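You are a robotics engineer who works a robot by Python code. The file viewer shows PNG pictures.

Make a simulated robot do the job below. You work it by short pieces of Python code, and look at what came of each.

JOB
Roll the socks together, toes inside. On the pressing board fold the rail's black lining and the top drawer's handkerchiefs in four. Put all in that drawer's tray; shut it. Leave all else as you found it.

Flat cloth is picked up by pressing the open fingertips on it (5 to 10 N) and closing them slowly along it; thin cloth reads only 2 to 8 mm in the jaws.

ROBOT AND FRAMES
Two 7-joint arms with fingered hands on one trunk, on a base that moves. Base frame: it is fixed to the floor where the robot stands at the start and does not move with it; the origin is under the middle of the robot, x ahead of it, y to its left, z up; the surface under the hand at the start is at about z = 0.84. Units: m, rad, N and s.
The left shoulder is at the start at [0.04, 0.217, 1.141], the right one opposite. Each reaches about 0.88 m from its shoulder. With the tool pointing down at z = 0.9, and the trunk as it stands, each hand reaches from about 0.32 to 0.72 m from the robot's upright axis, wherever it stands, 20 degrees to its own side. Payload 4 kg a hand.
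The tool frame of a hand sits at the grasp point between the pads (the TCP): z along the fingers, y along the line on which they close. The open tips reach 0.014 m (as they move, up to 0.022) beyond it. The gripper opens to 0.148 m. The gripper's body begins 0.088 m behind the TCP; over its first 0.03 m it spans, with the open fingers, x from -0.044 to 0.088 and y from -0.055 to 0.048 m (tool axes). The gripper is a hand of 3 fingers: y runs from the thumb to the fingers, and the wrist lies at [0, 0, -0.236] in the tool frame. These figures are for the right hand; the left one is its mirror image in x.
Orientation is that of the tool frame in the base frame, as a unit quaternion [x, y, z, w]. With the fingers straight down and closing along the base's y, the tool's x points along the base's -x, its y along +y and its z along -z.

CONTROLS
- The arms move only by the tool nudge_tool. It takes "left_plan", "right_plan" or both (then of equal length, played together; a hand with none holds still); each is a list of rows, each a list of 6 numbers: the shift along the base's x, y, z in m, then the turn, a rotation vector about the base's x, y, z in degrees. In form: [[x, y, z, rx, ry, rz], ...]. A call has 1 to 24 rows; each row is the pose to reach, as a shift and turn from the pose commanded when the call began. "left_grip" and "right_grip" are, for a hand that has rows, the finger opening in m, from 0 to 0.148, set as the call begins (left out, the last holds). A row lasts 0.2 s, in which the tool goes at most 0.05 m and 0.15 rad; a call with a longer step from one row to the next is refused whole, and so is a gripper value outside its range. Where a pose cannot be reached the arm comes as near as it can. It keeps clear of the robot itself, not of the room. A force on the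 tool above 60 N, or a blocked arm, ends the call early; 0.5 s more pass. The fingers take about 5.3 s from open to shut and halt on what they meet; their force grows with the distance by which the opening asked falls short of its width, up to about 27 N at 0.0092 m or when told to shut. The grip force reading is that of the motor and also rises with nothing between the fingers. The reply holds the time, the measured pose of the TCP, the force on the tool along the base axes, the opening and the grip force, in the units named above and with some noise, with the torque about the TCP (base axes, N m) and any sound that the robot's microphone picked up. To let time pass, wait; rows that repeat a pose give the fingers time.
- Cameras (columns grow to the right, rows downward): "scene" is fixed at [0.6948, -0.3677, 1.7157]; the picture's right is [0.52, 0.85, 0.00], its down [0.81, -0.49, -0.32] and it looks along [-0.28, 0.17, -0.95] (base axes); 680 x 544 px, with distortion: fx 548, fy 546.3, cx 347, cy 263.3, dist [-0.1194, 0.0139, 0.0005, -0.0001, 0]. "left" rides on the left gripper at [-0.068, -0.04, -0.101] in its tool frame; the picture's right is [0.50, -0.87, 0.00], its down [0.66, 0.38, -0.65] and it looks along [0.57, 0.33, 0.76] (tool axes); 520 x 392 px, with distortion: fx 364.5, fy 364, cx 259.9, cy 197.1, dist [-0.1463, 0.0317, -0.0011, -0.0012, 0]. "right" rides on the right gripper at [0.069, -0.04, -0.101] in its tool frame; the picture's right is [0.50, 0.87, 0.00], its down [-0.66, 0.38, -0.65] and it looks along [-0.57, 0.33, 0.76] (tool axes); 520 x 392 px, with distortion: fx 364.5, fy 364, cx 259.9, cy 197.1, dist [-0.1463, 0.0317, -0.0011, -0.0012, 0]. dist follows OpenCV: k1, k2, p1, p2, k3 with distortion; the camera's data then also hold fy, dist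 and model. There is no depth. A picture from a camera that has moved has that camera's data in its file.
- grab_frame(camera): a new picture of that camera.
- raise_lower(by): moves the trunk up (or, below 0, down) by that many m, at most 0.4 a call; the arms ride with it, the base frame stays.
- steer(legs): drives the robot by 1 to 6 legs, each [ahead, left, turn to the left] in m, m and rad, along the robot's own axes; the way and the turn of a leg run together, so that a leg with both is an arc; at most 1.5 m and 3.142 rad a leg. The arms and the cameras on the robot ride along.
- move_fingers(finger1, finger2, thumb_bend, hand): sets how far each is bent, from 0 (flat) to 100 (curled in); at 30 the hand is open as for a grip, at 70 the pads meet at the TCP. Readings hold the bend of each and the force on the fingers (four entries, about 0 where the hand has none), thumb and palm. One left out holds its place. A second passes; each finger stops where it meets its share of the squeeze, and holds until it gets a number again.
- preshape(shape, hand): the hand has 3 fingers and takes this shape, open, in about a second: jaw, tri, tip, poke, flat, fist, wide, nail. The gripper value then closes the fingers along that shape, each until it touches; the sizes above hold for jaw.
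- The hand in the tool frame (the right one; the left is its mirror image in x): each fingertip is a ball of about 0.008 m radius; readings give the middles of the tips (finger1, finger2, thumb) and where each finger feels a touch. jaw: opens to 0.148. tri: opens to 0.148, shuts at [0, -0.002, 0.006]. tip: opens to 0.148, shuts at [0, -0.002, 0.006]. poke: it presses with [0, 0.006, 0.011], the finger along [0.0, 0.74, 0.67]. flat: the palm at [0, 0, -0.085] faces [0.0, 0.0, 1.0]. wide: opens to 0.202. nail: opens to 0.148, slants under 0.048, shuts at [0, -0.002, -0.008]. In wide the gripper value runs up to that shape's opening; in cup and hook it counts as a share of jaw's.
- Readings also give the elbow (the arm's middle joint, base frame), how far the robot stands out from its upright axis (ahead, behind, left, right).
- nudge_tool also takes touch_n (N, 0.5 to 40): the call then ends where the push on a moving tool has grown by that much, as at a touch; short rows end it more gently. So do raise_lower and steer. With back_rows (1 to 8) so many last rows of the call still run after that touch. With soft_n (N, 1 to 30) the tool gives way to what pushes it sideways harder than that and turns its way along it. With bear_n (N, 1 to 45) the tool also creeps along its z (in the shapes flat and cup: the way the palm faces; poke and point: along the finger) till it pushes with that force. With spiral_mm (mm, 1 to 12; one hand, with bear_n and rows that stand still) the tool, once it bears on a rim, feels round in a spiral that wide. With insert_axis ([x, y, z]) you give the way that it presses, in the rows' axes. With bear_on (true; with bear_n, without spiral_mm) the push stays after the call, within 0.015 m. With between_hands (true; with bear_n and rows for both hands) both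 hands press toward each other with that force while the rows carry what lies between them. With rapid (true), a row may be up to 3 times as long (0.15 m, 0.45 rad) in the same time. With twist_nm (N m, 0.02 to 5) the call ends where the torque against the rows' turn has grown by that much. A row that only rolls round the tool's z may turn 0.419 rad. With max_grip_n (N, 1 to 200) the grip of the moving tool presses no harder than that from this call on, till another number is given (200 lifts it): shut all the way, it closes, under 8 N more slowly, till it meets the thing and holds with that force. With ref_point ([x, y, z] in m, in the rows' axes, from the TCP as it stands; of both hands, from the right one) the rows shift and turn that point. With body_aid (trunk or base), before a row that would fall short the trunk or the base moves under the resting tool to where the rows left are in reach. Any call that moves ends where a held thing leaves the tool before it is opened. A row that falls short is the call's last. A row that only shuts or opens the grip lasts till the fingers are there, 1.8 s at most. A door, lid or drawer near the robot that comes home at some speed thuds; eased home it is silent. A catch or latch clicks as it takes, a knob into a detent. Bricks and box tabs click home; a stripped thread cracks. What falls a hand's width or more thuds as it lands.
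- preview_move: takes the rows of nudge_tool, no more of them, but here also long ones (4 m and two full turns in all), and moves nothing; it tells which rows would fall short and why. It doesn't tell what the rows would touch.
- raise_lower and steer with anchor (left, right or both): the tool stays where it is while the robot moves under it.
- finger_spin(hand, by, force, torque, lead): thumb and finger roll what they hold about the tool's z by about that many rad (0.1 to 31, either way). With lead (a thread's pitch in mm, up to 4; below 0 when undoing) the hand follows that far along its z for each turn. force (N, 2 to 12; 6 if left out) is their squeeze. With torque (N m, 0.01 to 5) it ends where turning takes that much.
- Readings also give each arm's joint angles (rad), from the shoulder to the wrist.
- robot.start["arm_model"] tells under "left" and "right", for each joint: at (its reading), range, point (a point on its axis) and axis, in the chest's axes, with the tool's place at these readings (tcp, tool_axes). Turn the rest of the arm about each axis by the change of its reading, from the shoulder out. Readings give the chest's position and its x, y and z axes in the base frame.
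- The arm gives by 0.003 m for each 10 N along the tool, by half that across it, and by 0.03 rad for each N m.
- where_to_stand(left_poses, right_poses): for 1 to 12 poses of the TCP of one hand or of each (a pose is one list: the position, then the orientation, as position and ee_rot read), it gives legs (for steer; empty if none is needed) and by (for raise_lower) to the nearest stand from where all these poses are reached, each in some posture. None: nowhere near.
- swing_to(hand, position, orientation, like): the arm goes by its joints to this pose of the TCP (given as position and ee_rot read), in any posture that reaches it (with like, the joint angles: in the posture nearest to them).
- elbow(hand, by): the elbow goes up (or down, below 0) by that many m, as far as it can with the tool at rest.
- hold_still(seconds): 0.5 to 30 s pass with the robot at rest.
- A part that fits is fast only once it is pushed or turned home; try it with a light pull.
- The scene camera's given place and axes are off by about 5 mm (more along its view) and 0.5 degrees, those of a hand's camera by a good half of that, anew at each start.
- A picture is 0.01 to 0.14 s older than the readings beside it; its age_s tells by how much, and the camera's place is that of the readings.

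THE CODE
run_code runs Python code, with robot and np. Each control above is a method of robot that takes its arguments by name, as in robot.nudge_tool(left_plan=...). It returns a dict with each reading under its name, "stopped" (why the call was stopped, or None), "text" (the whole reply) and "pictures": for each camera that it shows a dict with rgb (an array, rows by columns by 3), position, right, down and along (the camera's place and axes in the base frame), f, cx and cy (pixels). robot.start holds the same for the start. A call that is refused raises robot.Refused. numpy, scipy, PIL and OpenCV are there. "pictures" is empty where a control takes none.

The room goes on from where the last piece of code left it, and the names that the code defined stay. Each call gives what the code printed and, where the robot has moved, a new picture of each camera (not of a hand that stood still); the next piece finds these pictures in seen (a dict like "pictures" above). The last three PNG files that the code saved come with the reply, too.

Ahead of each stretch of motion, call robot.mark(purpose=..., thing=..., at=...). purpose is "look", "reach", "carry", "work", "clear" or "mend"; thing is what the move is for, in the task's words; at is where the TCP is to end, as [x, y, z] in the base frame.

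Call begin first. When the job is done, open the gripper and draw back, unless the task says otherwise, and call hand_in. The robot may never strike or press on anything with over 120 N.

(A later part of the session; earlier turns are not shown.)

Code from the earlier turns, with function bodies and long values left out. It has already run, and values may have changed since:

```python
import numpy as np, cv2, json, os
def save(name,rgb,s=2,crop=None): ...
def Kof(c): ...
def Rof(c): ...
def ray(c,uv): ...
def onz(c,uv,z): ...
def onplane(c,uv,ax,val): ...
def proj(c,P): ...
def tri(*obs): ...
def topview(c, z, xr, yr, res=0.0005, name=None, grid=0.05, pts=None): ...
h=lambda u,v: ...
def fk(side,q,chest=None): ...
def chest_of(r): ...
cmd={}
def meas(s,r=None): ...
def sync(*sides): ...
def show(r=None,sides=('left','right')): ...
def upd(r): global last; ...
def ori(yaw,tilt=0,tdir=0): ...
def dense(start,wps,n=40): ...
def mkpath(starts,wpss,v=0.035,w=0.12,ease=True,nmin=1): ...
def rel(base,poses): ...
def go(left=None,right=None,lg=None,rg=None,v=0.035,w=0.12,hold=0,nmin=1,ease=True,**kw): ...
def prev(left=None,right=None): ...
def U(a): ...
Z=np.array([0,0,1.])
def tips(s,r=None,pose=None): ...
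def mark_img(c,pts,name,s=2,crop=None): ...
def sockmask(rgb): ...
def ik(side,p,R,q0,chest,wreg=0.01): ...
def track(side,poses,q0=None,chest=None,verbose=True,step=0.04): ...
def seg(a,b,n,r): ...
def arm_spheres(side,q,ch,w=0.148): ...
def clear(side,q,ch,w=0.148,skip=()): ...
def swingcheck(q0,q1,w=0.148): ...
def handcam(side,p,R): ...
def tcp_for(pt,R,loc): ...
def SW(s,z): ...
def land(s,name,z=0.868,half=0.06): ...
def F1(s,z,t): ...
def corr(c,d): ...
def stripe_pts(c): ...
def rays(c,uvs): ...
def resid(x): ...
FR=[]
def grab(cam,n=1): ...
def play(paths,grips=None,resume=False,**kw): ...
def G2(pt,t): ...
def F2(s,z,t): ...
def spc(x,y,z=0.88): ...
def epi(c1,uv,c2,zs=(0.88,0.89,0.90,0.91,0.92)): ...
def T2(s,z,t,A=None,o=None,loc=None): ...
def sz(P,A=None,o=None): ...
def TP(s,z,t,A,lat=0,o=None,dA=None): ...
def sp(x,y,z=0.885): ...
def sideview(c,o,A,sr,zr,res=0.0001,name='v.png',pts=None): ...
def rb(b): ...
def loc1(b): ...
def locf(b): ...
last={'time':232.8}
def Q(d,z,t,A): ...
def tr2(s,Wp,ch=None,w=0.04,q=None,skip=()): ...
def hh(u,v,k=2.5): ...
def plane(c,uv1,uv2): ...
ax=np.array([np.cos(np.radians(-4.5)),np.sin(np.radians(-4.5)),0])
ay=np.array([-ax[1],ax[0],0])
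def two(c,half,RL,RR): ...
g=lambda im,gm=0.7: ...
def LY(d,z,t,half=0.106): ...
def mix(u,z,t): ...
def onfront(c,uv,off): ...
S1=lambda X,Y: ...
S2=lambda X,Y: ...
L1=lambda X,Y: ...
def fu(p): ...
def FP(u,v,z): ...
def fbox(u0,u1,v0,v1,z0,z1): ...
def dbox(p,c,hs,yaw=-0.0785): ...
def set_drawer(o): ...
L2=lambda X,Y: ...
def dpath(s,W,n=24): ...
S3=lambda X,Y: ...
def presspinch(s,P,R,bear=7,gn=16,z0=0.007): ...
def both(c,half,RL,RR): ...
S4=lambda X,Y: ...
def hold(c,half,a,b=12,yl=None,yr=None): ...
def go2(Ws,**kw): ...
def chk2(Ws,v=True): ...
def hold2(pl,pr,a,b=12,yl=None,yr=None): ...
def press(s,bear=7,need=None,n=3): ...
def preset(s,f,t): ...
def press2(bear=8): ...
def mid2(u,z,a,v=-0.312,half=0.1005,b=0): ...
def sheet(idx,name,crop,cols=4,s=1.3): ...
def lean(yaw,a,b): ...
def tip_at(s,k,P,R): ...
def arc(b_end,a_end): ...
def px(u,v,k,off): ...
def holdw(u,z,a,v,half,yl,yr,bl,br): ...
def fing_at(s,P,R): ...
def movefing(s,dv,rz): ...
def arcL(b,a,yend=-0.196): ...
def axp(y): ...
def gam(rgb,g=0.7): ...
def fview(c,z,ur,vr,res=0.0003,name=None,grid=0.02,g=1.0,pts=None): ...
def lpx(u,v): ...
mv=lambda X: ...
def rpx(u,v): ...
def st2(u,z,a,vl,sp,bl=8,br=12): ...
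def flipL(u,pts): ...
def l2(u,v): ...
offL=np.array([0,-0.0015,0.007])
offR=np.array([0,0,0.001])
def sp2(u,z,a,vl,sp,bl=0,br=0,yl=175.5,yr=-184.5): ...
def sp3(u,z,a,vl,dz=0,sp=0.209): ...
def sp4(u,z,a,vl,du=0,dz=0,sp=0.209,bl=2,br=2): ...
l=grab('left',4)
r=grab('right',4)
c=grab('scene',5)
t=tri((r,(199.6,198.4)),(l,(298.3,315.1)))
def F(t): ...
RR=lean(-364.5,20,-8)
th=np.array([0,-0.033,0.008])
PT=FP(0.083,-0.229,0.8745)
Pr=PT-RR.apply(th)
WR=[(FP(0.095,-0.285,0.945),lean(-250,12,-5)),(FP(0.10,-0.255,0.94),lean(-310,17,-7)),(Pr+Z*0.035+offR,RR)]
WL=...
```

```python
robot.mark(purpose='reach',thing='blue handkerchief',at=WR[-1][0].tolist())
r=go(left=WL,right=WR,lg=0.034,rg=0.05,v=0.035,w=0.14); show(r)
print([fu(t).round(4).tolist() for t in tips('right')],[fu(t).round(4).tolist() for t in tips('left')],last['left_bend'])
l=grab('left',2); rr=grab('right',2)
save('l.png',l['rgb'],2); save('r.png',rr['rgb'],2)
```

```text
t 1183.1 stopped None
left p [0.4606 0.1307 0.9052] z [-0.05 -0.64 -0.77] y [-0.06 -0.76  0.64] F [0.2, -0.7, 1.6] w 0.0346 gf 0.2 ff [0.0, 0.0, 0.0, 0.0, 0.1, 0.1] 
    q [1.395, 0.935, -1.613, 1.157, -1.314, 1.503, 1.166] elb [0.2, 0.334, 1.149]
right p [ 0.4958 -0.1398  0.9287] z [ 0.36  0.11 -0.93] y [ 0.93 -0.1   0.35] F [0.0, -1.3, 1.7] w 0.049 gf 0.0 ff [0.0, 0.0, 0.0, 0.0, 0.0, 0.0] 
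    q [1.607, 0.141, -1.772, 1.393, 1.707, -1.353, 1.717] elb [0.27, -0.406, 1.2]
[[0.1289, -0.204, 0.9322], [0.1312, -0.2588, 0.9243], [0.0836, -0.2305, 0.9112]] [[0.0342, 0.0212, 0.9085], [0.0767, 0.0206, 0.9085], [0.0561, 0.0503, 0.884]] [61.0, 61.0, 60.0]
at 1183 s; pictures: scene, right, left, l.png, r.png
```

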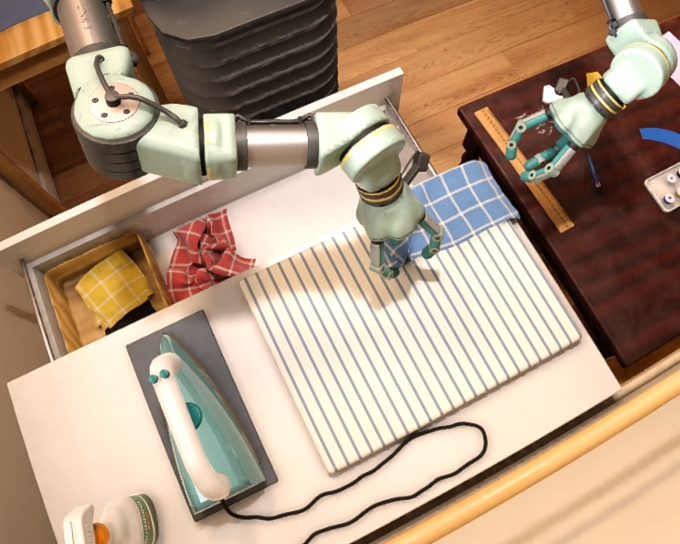

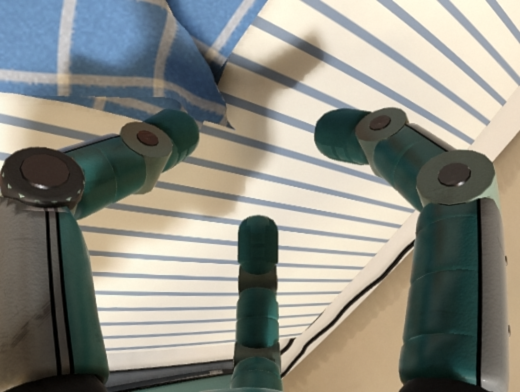

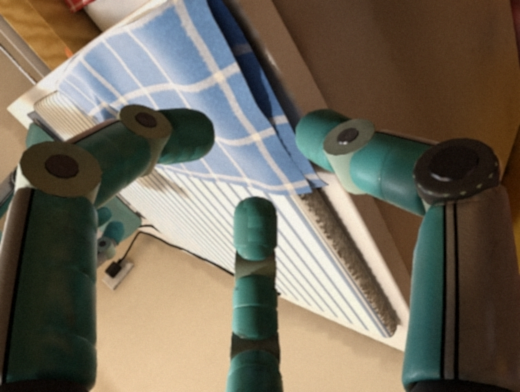

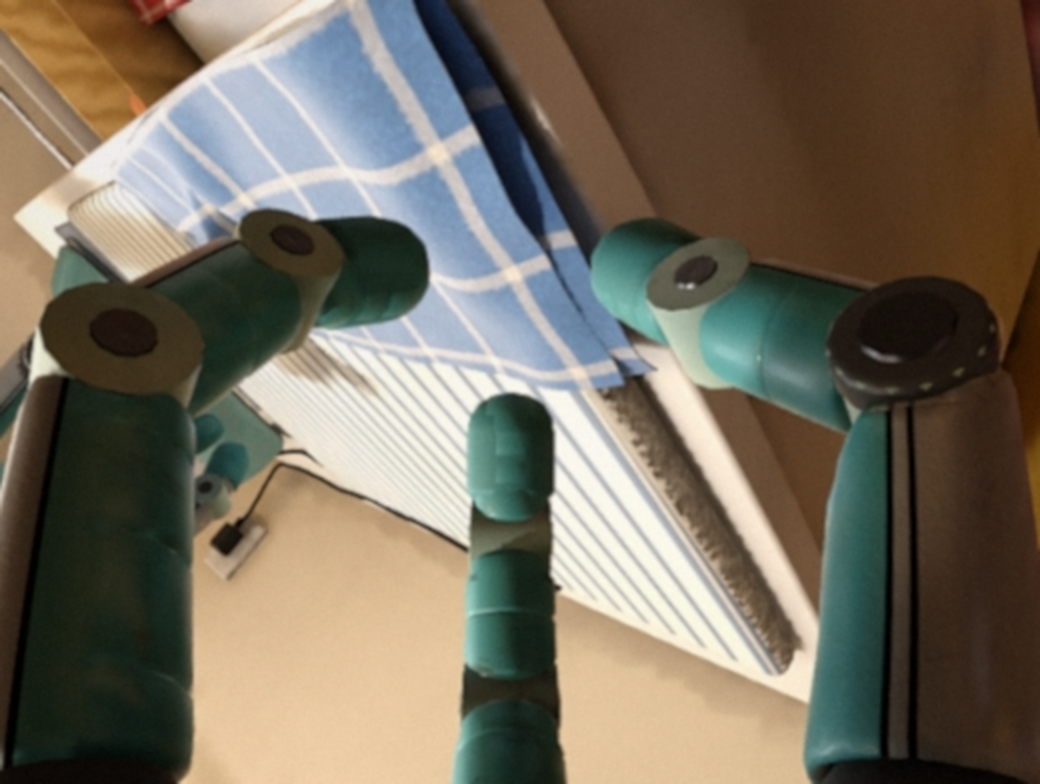

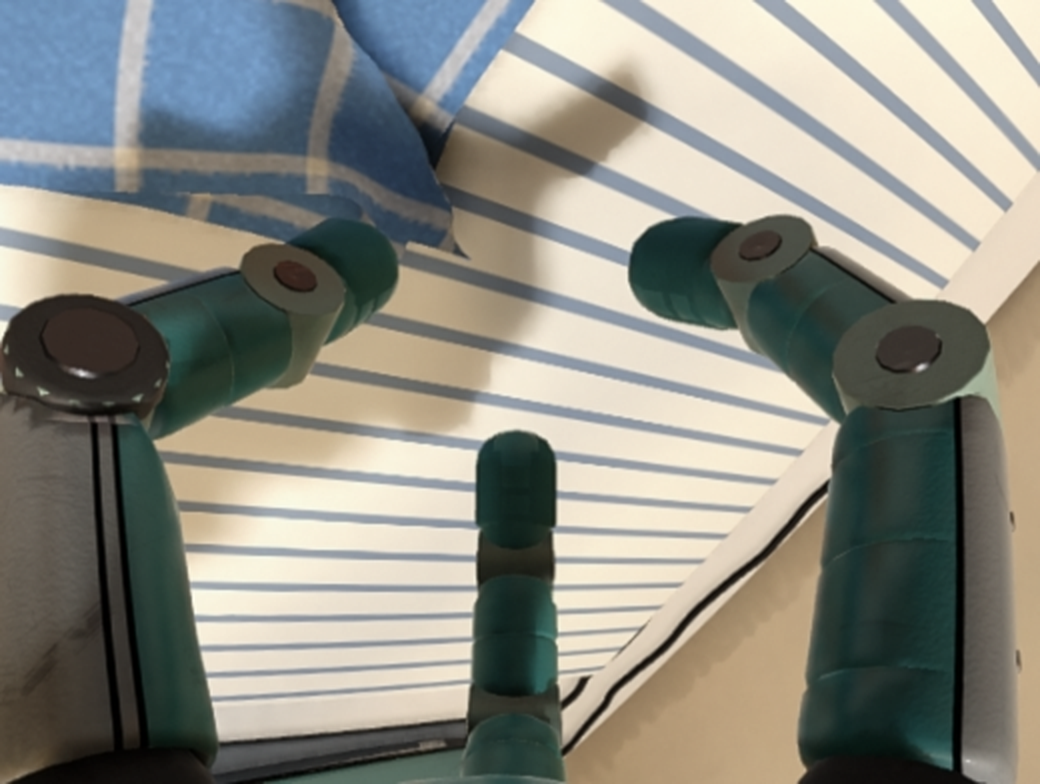

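```python
P0=tip_at('right',2,FP(0.083,-0.2285,0.879)+offR,RR)
robot.mark(purpose='work',thing='blue handkerchief',at=(P0[0]-0.012*ax-0.018*ay).tolist())
r=go(right=[P0],v=0.015,resume=True)
r=go(right=[(P0[0]-Z*0.012,RR)],v=0.003,touch_n=4,resume=True); show(r,('right',))
print([fu(t).round(4).tolist() for t in tips('right')])
rr=grab('right',2); save('r.png',rr['rgb'],2)
```

```text
STOP: stopped in row 6 (right hand): the force on the tool changed by as much as was asked; the commanded pose now lies on the row's line, as far along as the tool got
t 1186.4 stopped stopped in row 6 (right hand): the force on the tool changed by as much as was asked; the commanded pose now lies on the row's line, as far along as the tool got
right p [ 0.4957 -0.138   0.8883] z [ 0.35  0.11 -0.93] y [ 0.93 -0.1   0.34] F [0.1, -1.3, 5.6] w 0.049 gf 0.1 ff [0.0, 0.0, 0.0, 0.0, 0.0, 0.0] 
    q [1.532, 0.129, -1.787, 1.358, 1.627, -1.304, 1.705] elb [0.27, -0.401, 1.172]
[[0.1286, -0.2022, 0.8917], [0.131, -0.257, 0.8838], [0.0846, -0.2282, 0.8716]]
at 1186 s; pictures: scene, right, r.png
```

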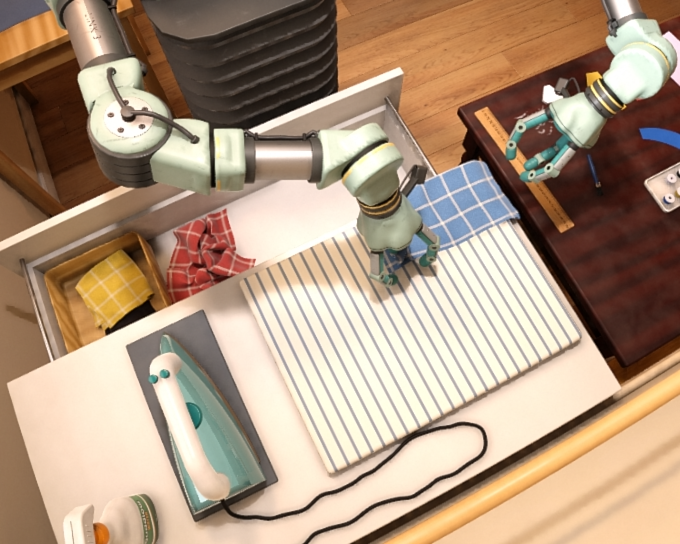

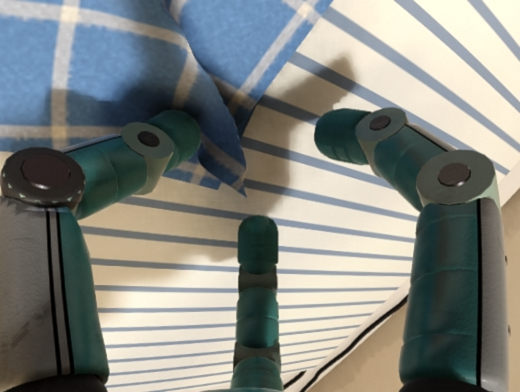

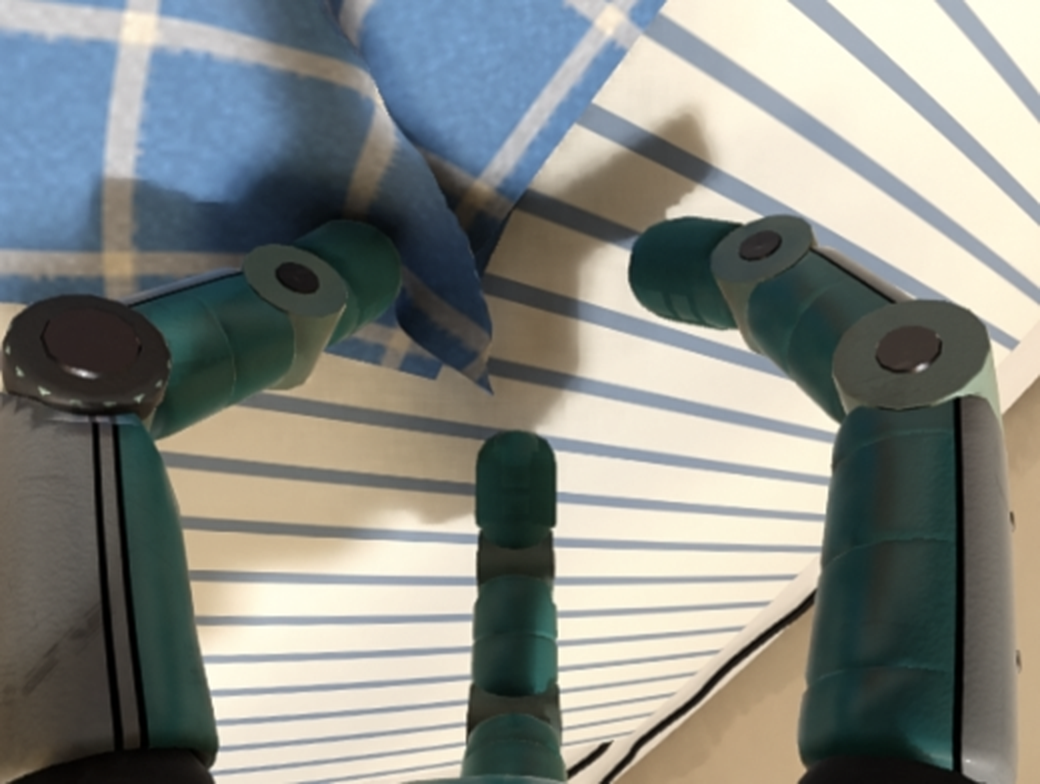

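```python
p,R=cmd['right']
r=go(right=[(p-0.011*ax-0.019*ay-Z*0.0005,R)],v=0.005,resume=True); show(r,('right',))
print([fu(t).round(4).tolist() for t in tips('right')])
rr=grab('right',2); save('r.png',rr['rgb'],2)
fview(rr,0.866,(0.02,0.16),(-0.29,-0.12),res=0.0002,name='a.png',grid=0.01)
```

```text
t 1188.3 stopped None
right p [ 0.4833 -0.1553  0.8894] z [ 0.35  0.11 -0.93] y [ 0.93 -0.1   0.34] F [1.6, 0.8, 5.9] w 0.0468 gf 0.0 ff [0.1, 0.1, 0.1, 0.1, 0.0, 0.0] 
    q [1.541, 0.19, -1.796, 1.459, 1.602, -1.306, 1.749] elb [0.266, -0.424, 1.175]
[[0.1176, -0.2204, 0.893], [0.12, -0.2752, 0.8849], [0.073, -0.2469, 0.8723]]
at 1188 s; pictures: scene, right, r.png, a.png
```

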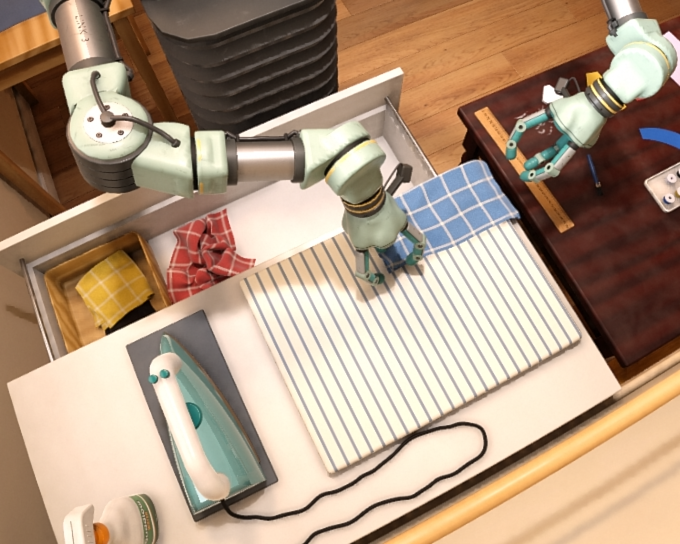

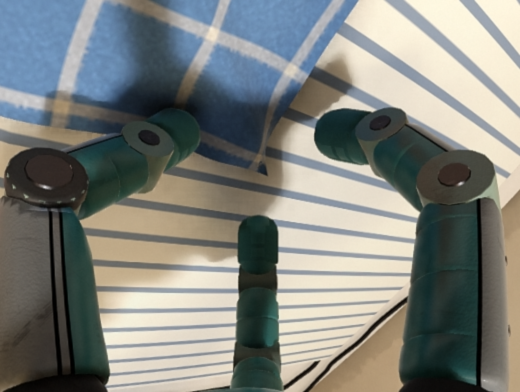

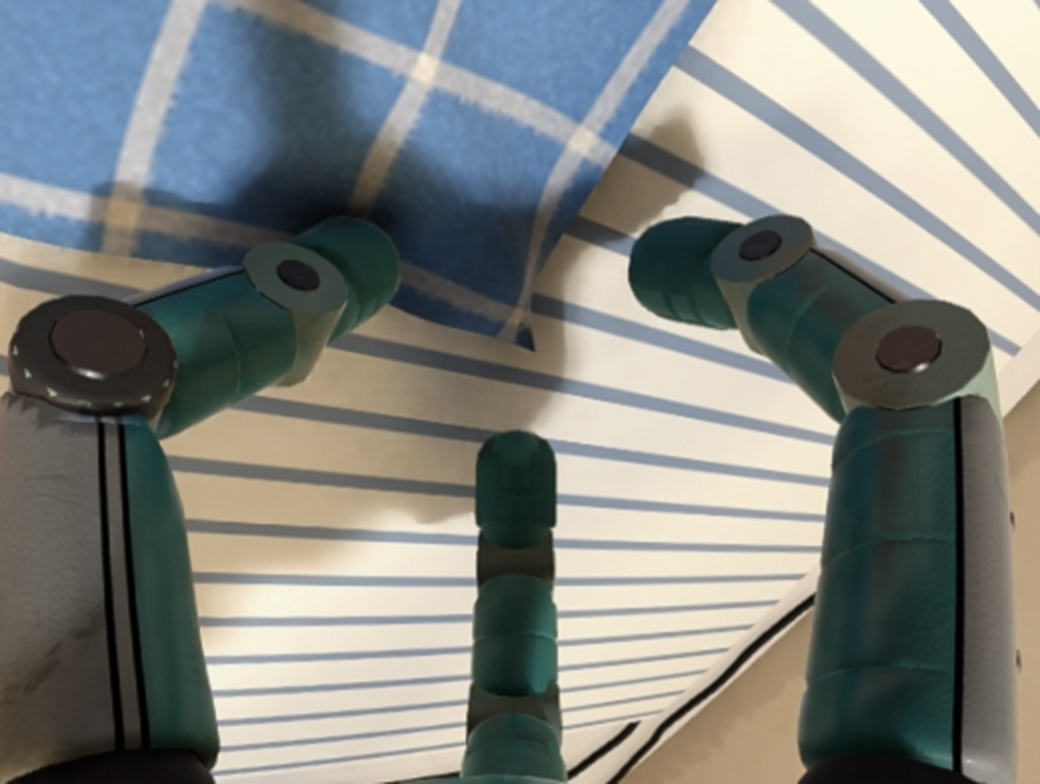

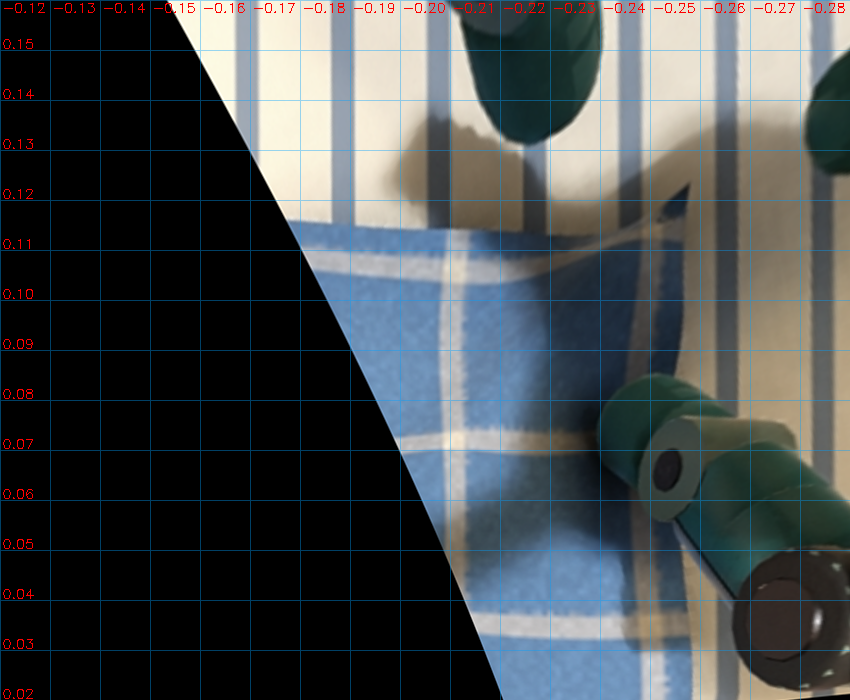

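```python
p,R=cmd['right']
WR=[(p+Z*0.02-0.003*ay,R),(FP(0.07,-0.31,0.94),lean(-364.5,23,-9)),(FP(-0.04,-0.46,0.95),lean(-364.5,27,-10))]
robot.mark(purpose='clear',thing='blue handkerchief',at=WR[-1][0].tolist())
r=go(right=WR,v=0.04,resume=True)
RL=lean(265.5,0,40)
robot.mark(purpose='reach',thing='blue handkerchief',at=FP(0.056,-0.02,0.87).tolist())
preset('left',67,55)
WL=[tip_at('left',2,FP(0.056,0.022,0.858)+offL,RL),tip_at('left',2,FP(0.056,0.010,0.8515)+offL,RL)]
r=go(left=WL,v=0.018,resume=True); show(r,('left',))
print([fu(t).round(4).tolist() for t in tips('left')])
l=grab('left',2); save('l.png',l['rgb'],2)
c=grab('scene',3)
fview(c,0.865,(-0.04,0.18),(-0.30,0.03),res=0.00035,name='a.png')
```

```text
left [67.0, 67.0, 55.0] [[-0.0121, 0.0073, 0.0056], [0.0117, 0.0074, 0.0053], [-0.0006, -0.0362, 0.0062]]
t 1193.3 stopped None
left p [0.4568 0.0813 0.8798] z [-0.06 -0.64 -0.77] y [-0.06 -0.76  0.64] F [0.3, -0.1, 1.3] w 0.0292 gf 0.1 ff [0.1, 0.0, 0.0, 0.1, 0.0, 0.1] 
    q [1.335, 0.885, -1.593, 1.237, -1.314, 1.363, 1.302] elb [0.209, 0.321, 1.133]
[[0.0448, -0.024, 0.8802], [0.0677, -0.0235, 0.8805], [0.0555, 0.0094, 0.8518]]
at 1193 s; pictures: scene, right, left, l.png, a.png
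```

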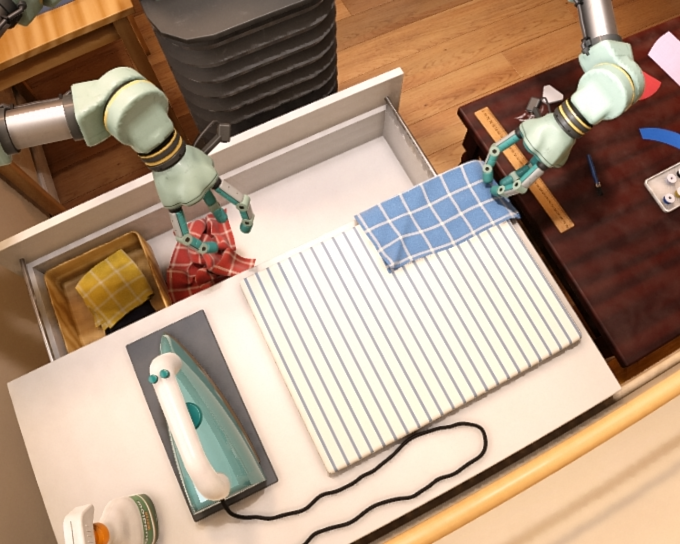

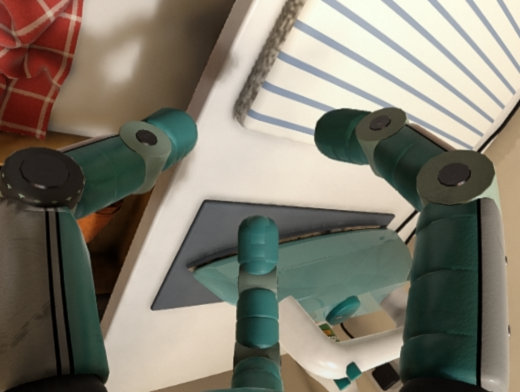

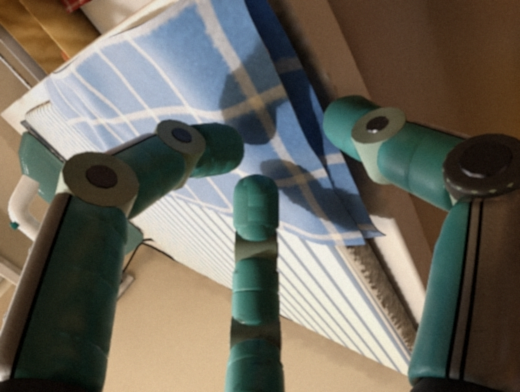

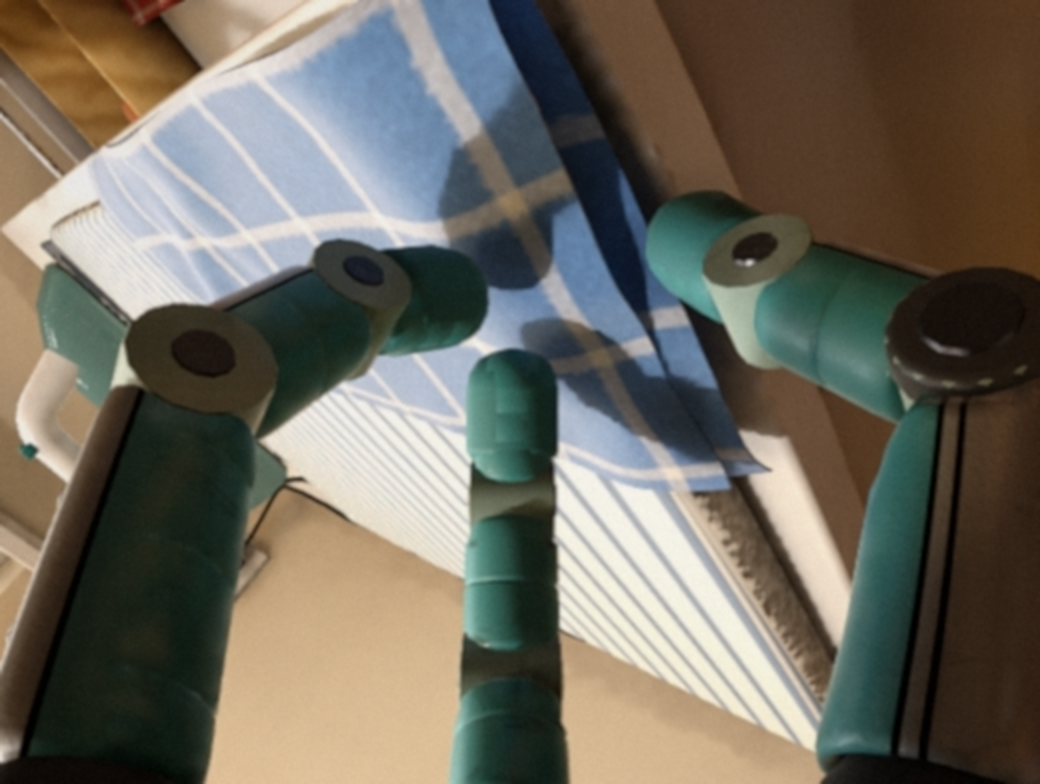

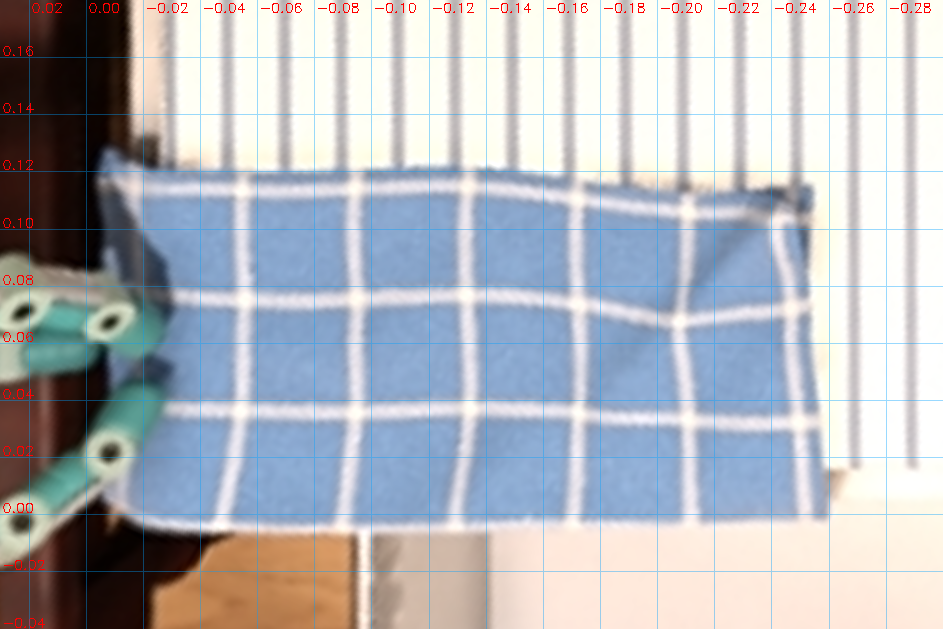

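```python
def onv(c,uv,v):
    o,d=ray(c,uv); fo=fu(o); fd=fu(o+d)-fo; return fo+fd*(v-fo[1])/fd[1]
for uv in [(344,159),(301.5,62.5),(326,172),(283,89)]:
    print(uv,[onv(l,uv,v).round(4).tolist() for v in (-0.002,-0.005,-0.008)])
WL=[tip_at('left',2,FP(0.056,-0.003,0.8505)+offL,RL),tip_at('left',2,FP(0.056,-0.0115,0.8512)+offL,RL)]
r=go(left=WL,v=0.007,resume=True); show(r,('left',))
print([fu(t).round(4).tolist() for t in tips('left')])
l=grab('left',2); save('l.png',l['rgb'],2)
```

```text
(344, 159) [[0.0762, -0.002, 0.8492], [0.0792, -0.005, 0.8463], [0.0823, -0.008, 0.8434]]
(301.5, 62.5) [[0.0343, -0.002, 0.8457], [0.0358, -0.005, 0.8427], [0.0374, -0.008, 0.8396]]
(326, 172) [[0.072, -0.002, 0.8604], [0.0749, -0.005, 0.8579], [0.0778, -0.008, 0.8554]]
(283, 89) [[0.0356, -0.002, 0.8585], [0.0372, -0.005, 0.856], [0.0388, -0.008, 0.8534]]
t 1194.9 stopped None
left p [0.4553 0.06   0.8797] z [-0.05 -0.64 -0.77] y [-0.06 -0.76  0.64] F [0.1, -0.9, 1.4] w 0.0292 gf 0.1 ff [0.0, 0.0, 0.1, 0.1, 0.1, 0.0] 
    q [1.333, 0.866, -1.59, 1.279, -1.325, 1.321, 1.372] elb [0.214, 0.315, 1.131]
[[0.045, -0.0454, 0.8801], [0.0679, -0.0448, 0.8804], [0.0558, -0.012, 0.8517]]
at 1195 s; pictures: scene, left, l.png
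```

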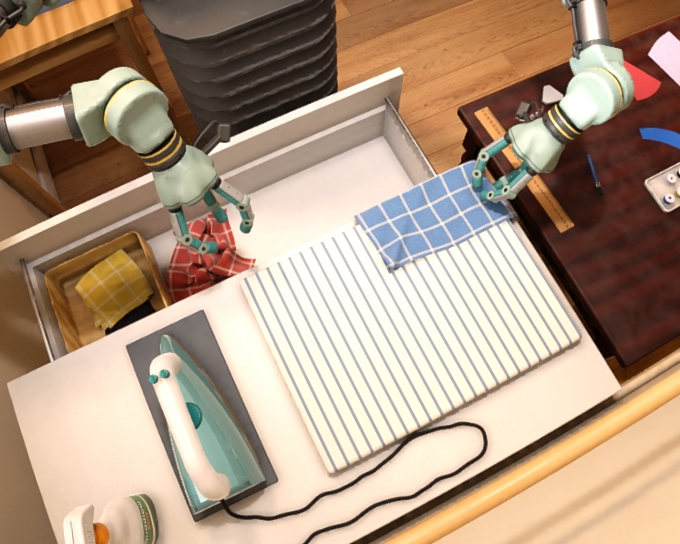

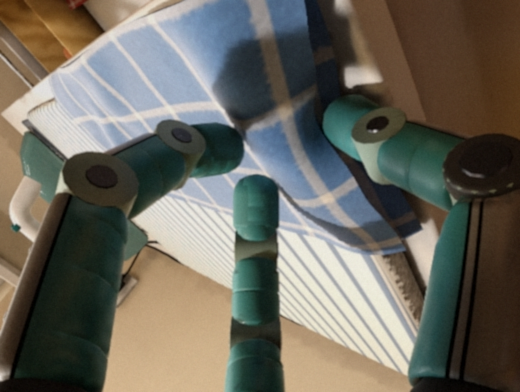

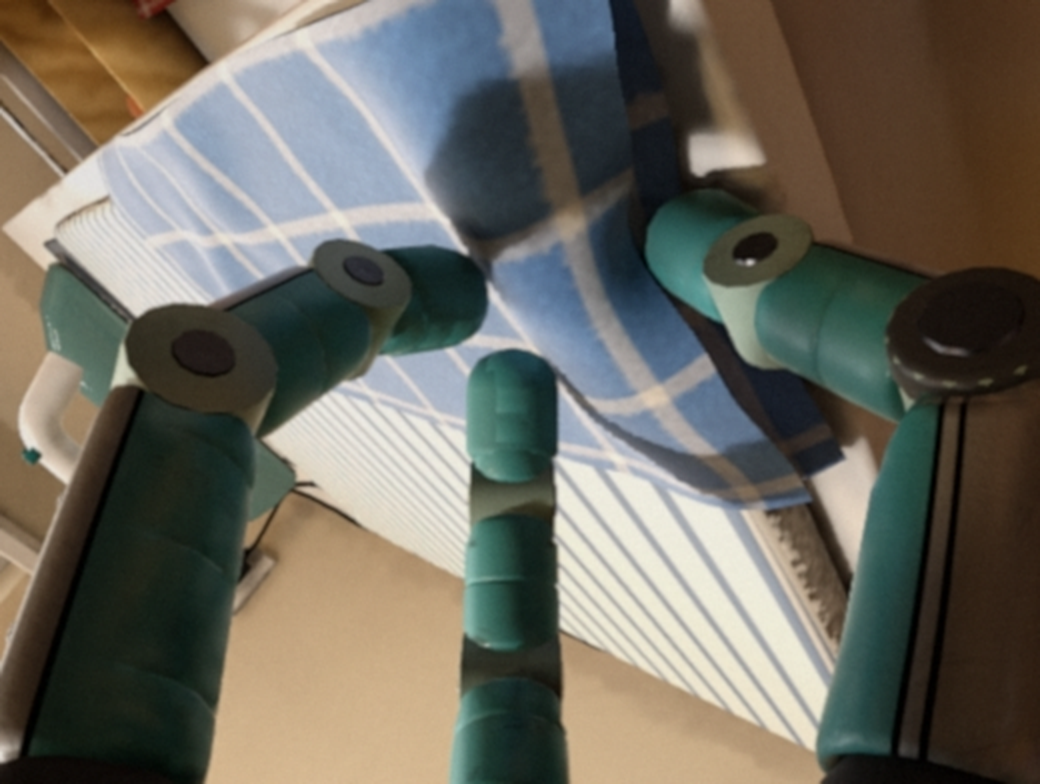

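```python
l0=[f for f in FR if f[0]=='left'][-2][2]
l=grab('left',6); c=grab('scene',6)
save('l.png',gam(l['rgb'],0.6),4,(240,0,480,290))
save('l0.png',gam(l0['rgb'],0.6),4,(240,0,480,290))
save('a.png',gam(c['rgb'],0.8),10,(450,150,540,240))
```

```text
at 1195 s; pictures: l.png, l0.png, a.png
```

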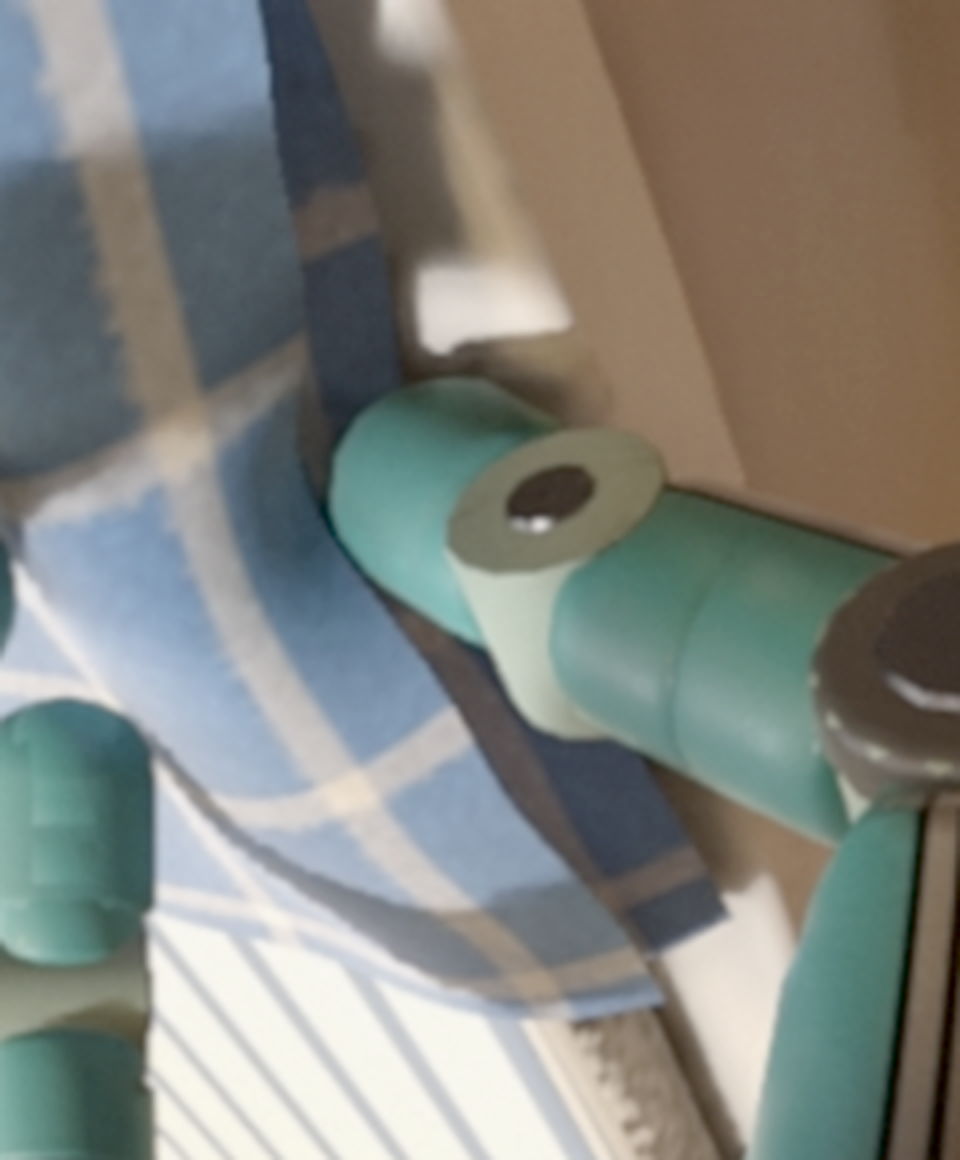

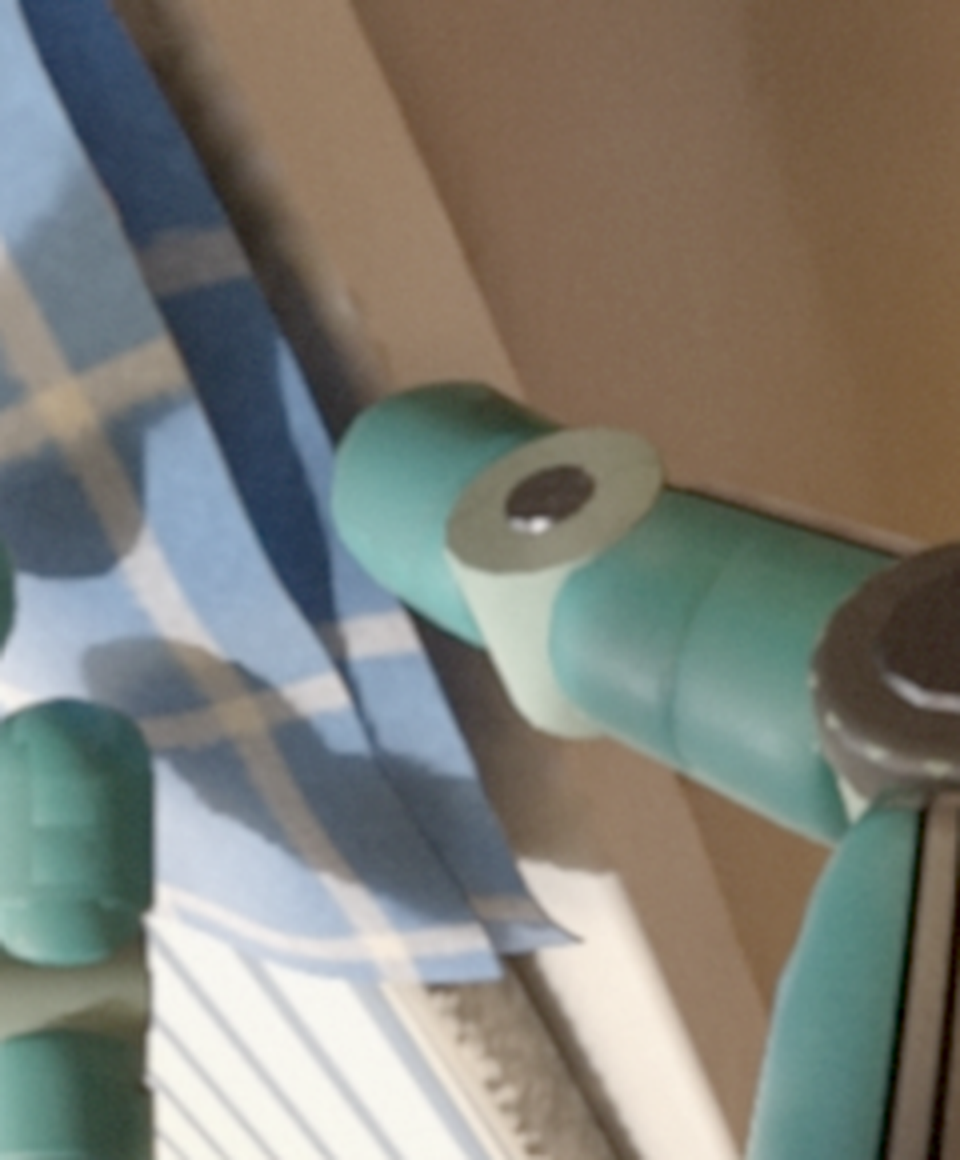

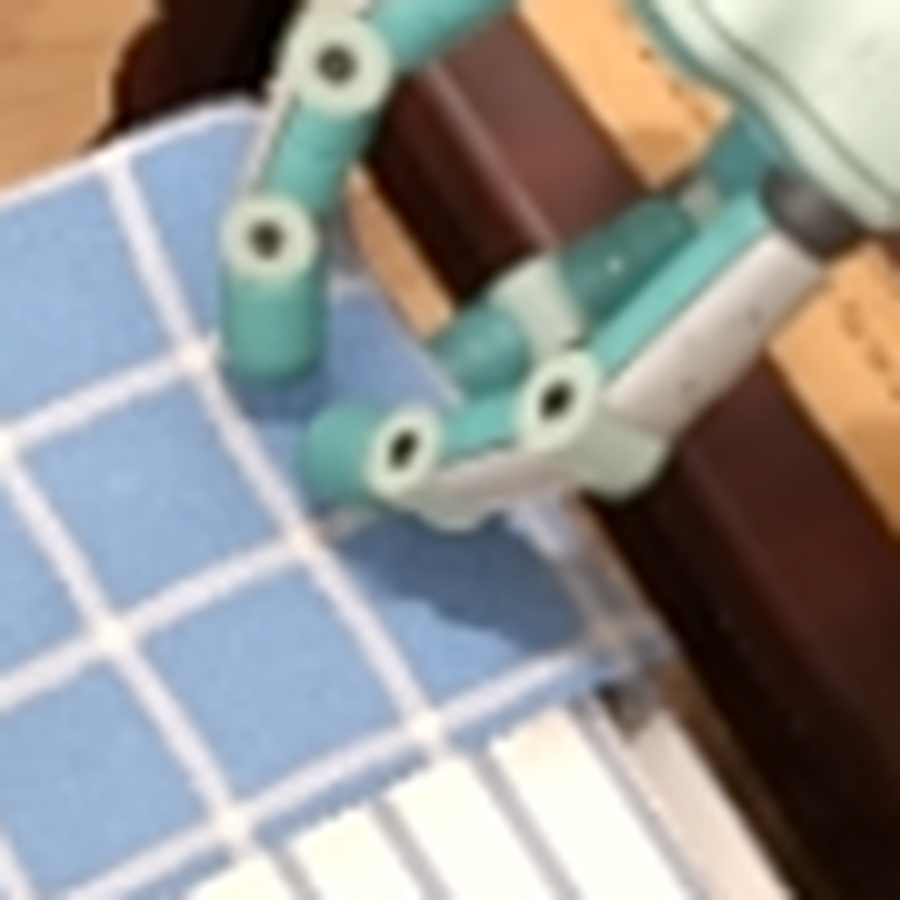

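```python
WL=[tip_at('left',2,FP(0.056,-0.004,0.8497)+offL,RL),tip_at('left',2,FP(0.056,0.006,0.849)+offL,lean(265.5,0,42)),tip_at('left',2,FP(0.056,0.014,0.845)+offL,lean(265.5,0,50))]
tr2('left',WL,w=0.03,skip=('board',))
robot.mark(purpose='mend',thing='blue handkerchief',at=WL[-1][0].tolist())
r=go(left=WL,v=0.008,w=0.06,resume=True); show(r,('left',))
print([fu(t).round(4).tolist() for t in tips('left')])
l=grab('left',6); c=grab('scene',6)
save('l.png',gam(l['rgb'],0.6),4,(220,0,460,290))
save('a.png',gam(c['rgb'],0.8),10,(450,150,540,240))
```

```text
[0.46 0.07 0.88] err 0.000 0.0 q [ 1.34  0.86 -1.59  1.26 -1.32  1.34  1.36] elb [0.22 0.32 1.13] wr [0.47 0.22 1.07]
       [('top', 0.015), ('dleft', 0.108), ('side', 0.137)]
[0.46 0.08 0.88] err 0.000 0.0 q [ 1.32  0.87 -1.58  1.21 -1.29  1.37  1.28] elb [0.21 0.32 1.13] wr [0.47 0.23 1.06]
       [('top', 0.015), ('dleft', 0.111), ('side', 0.131)]
[0.46 0.09 0.88] err 0.000 0.0 q [ 1.25  0.87 -1.52  1.08 -1.17  1.47  1.08] elb [0.21 0.32 1.11] wr [0.47 0.27 1.04]
       [('top', 0.013), ('dleft', 0.112), ('side', 0.118)]
t 1196.6 stopped None
left p [0.4575 0.0911 0.8774] z [-0.06 -0.76 -0.64] y [-0.05 -0.64  0.77] F [0.8, 0.0, 1.1] w 0.0292 gf 0.0 ff [0.0, 0.0, 0.1, 0.1, 0.0, 0.0] 
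    q [1.241, 0.88, -1.518, 1.086, -1.169, 1.461, 1.063] elb [0.205, 0.32, 1.111]
[[0.0448, -0.014, 0.8794], [0.0677, -0.0134, 0.8796], [0.0555, 0.014, 0.8457]]
at 1197 s; pictures: scene, left, l.png, a.png
```

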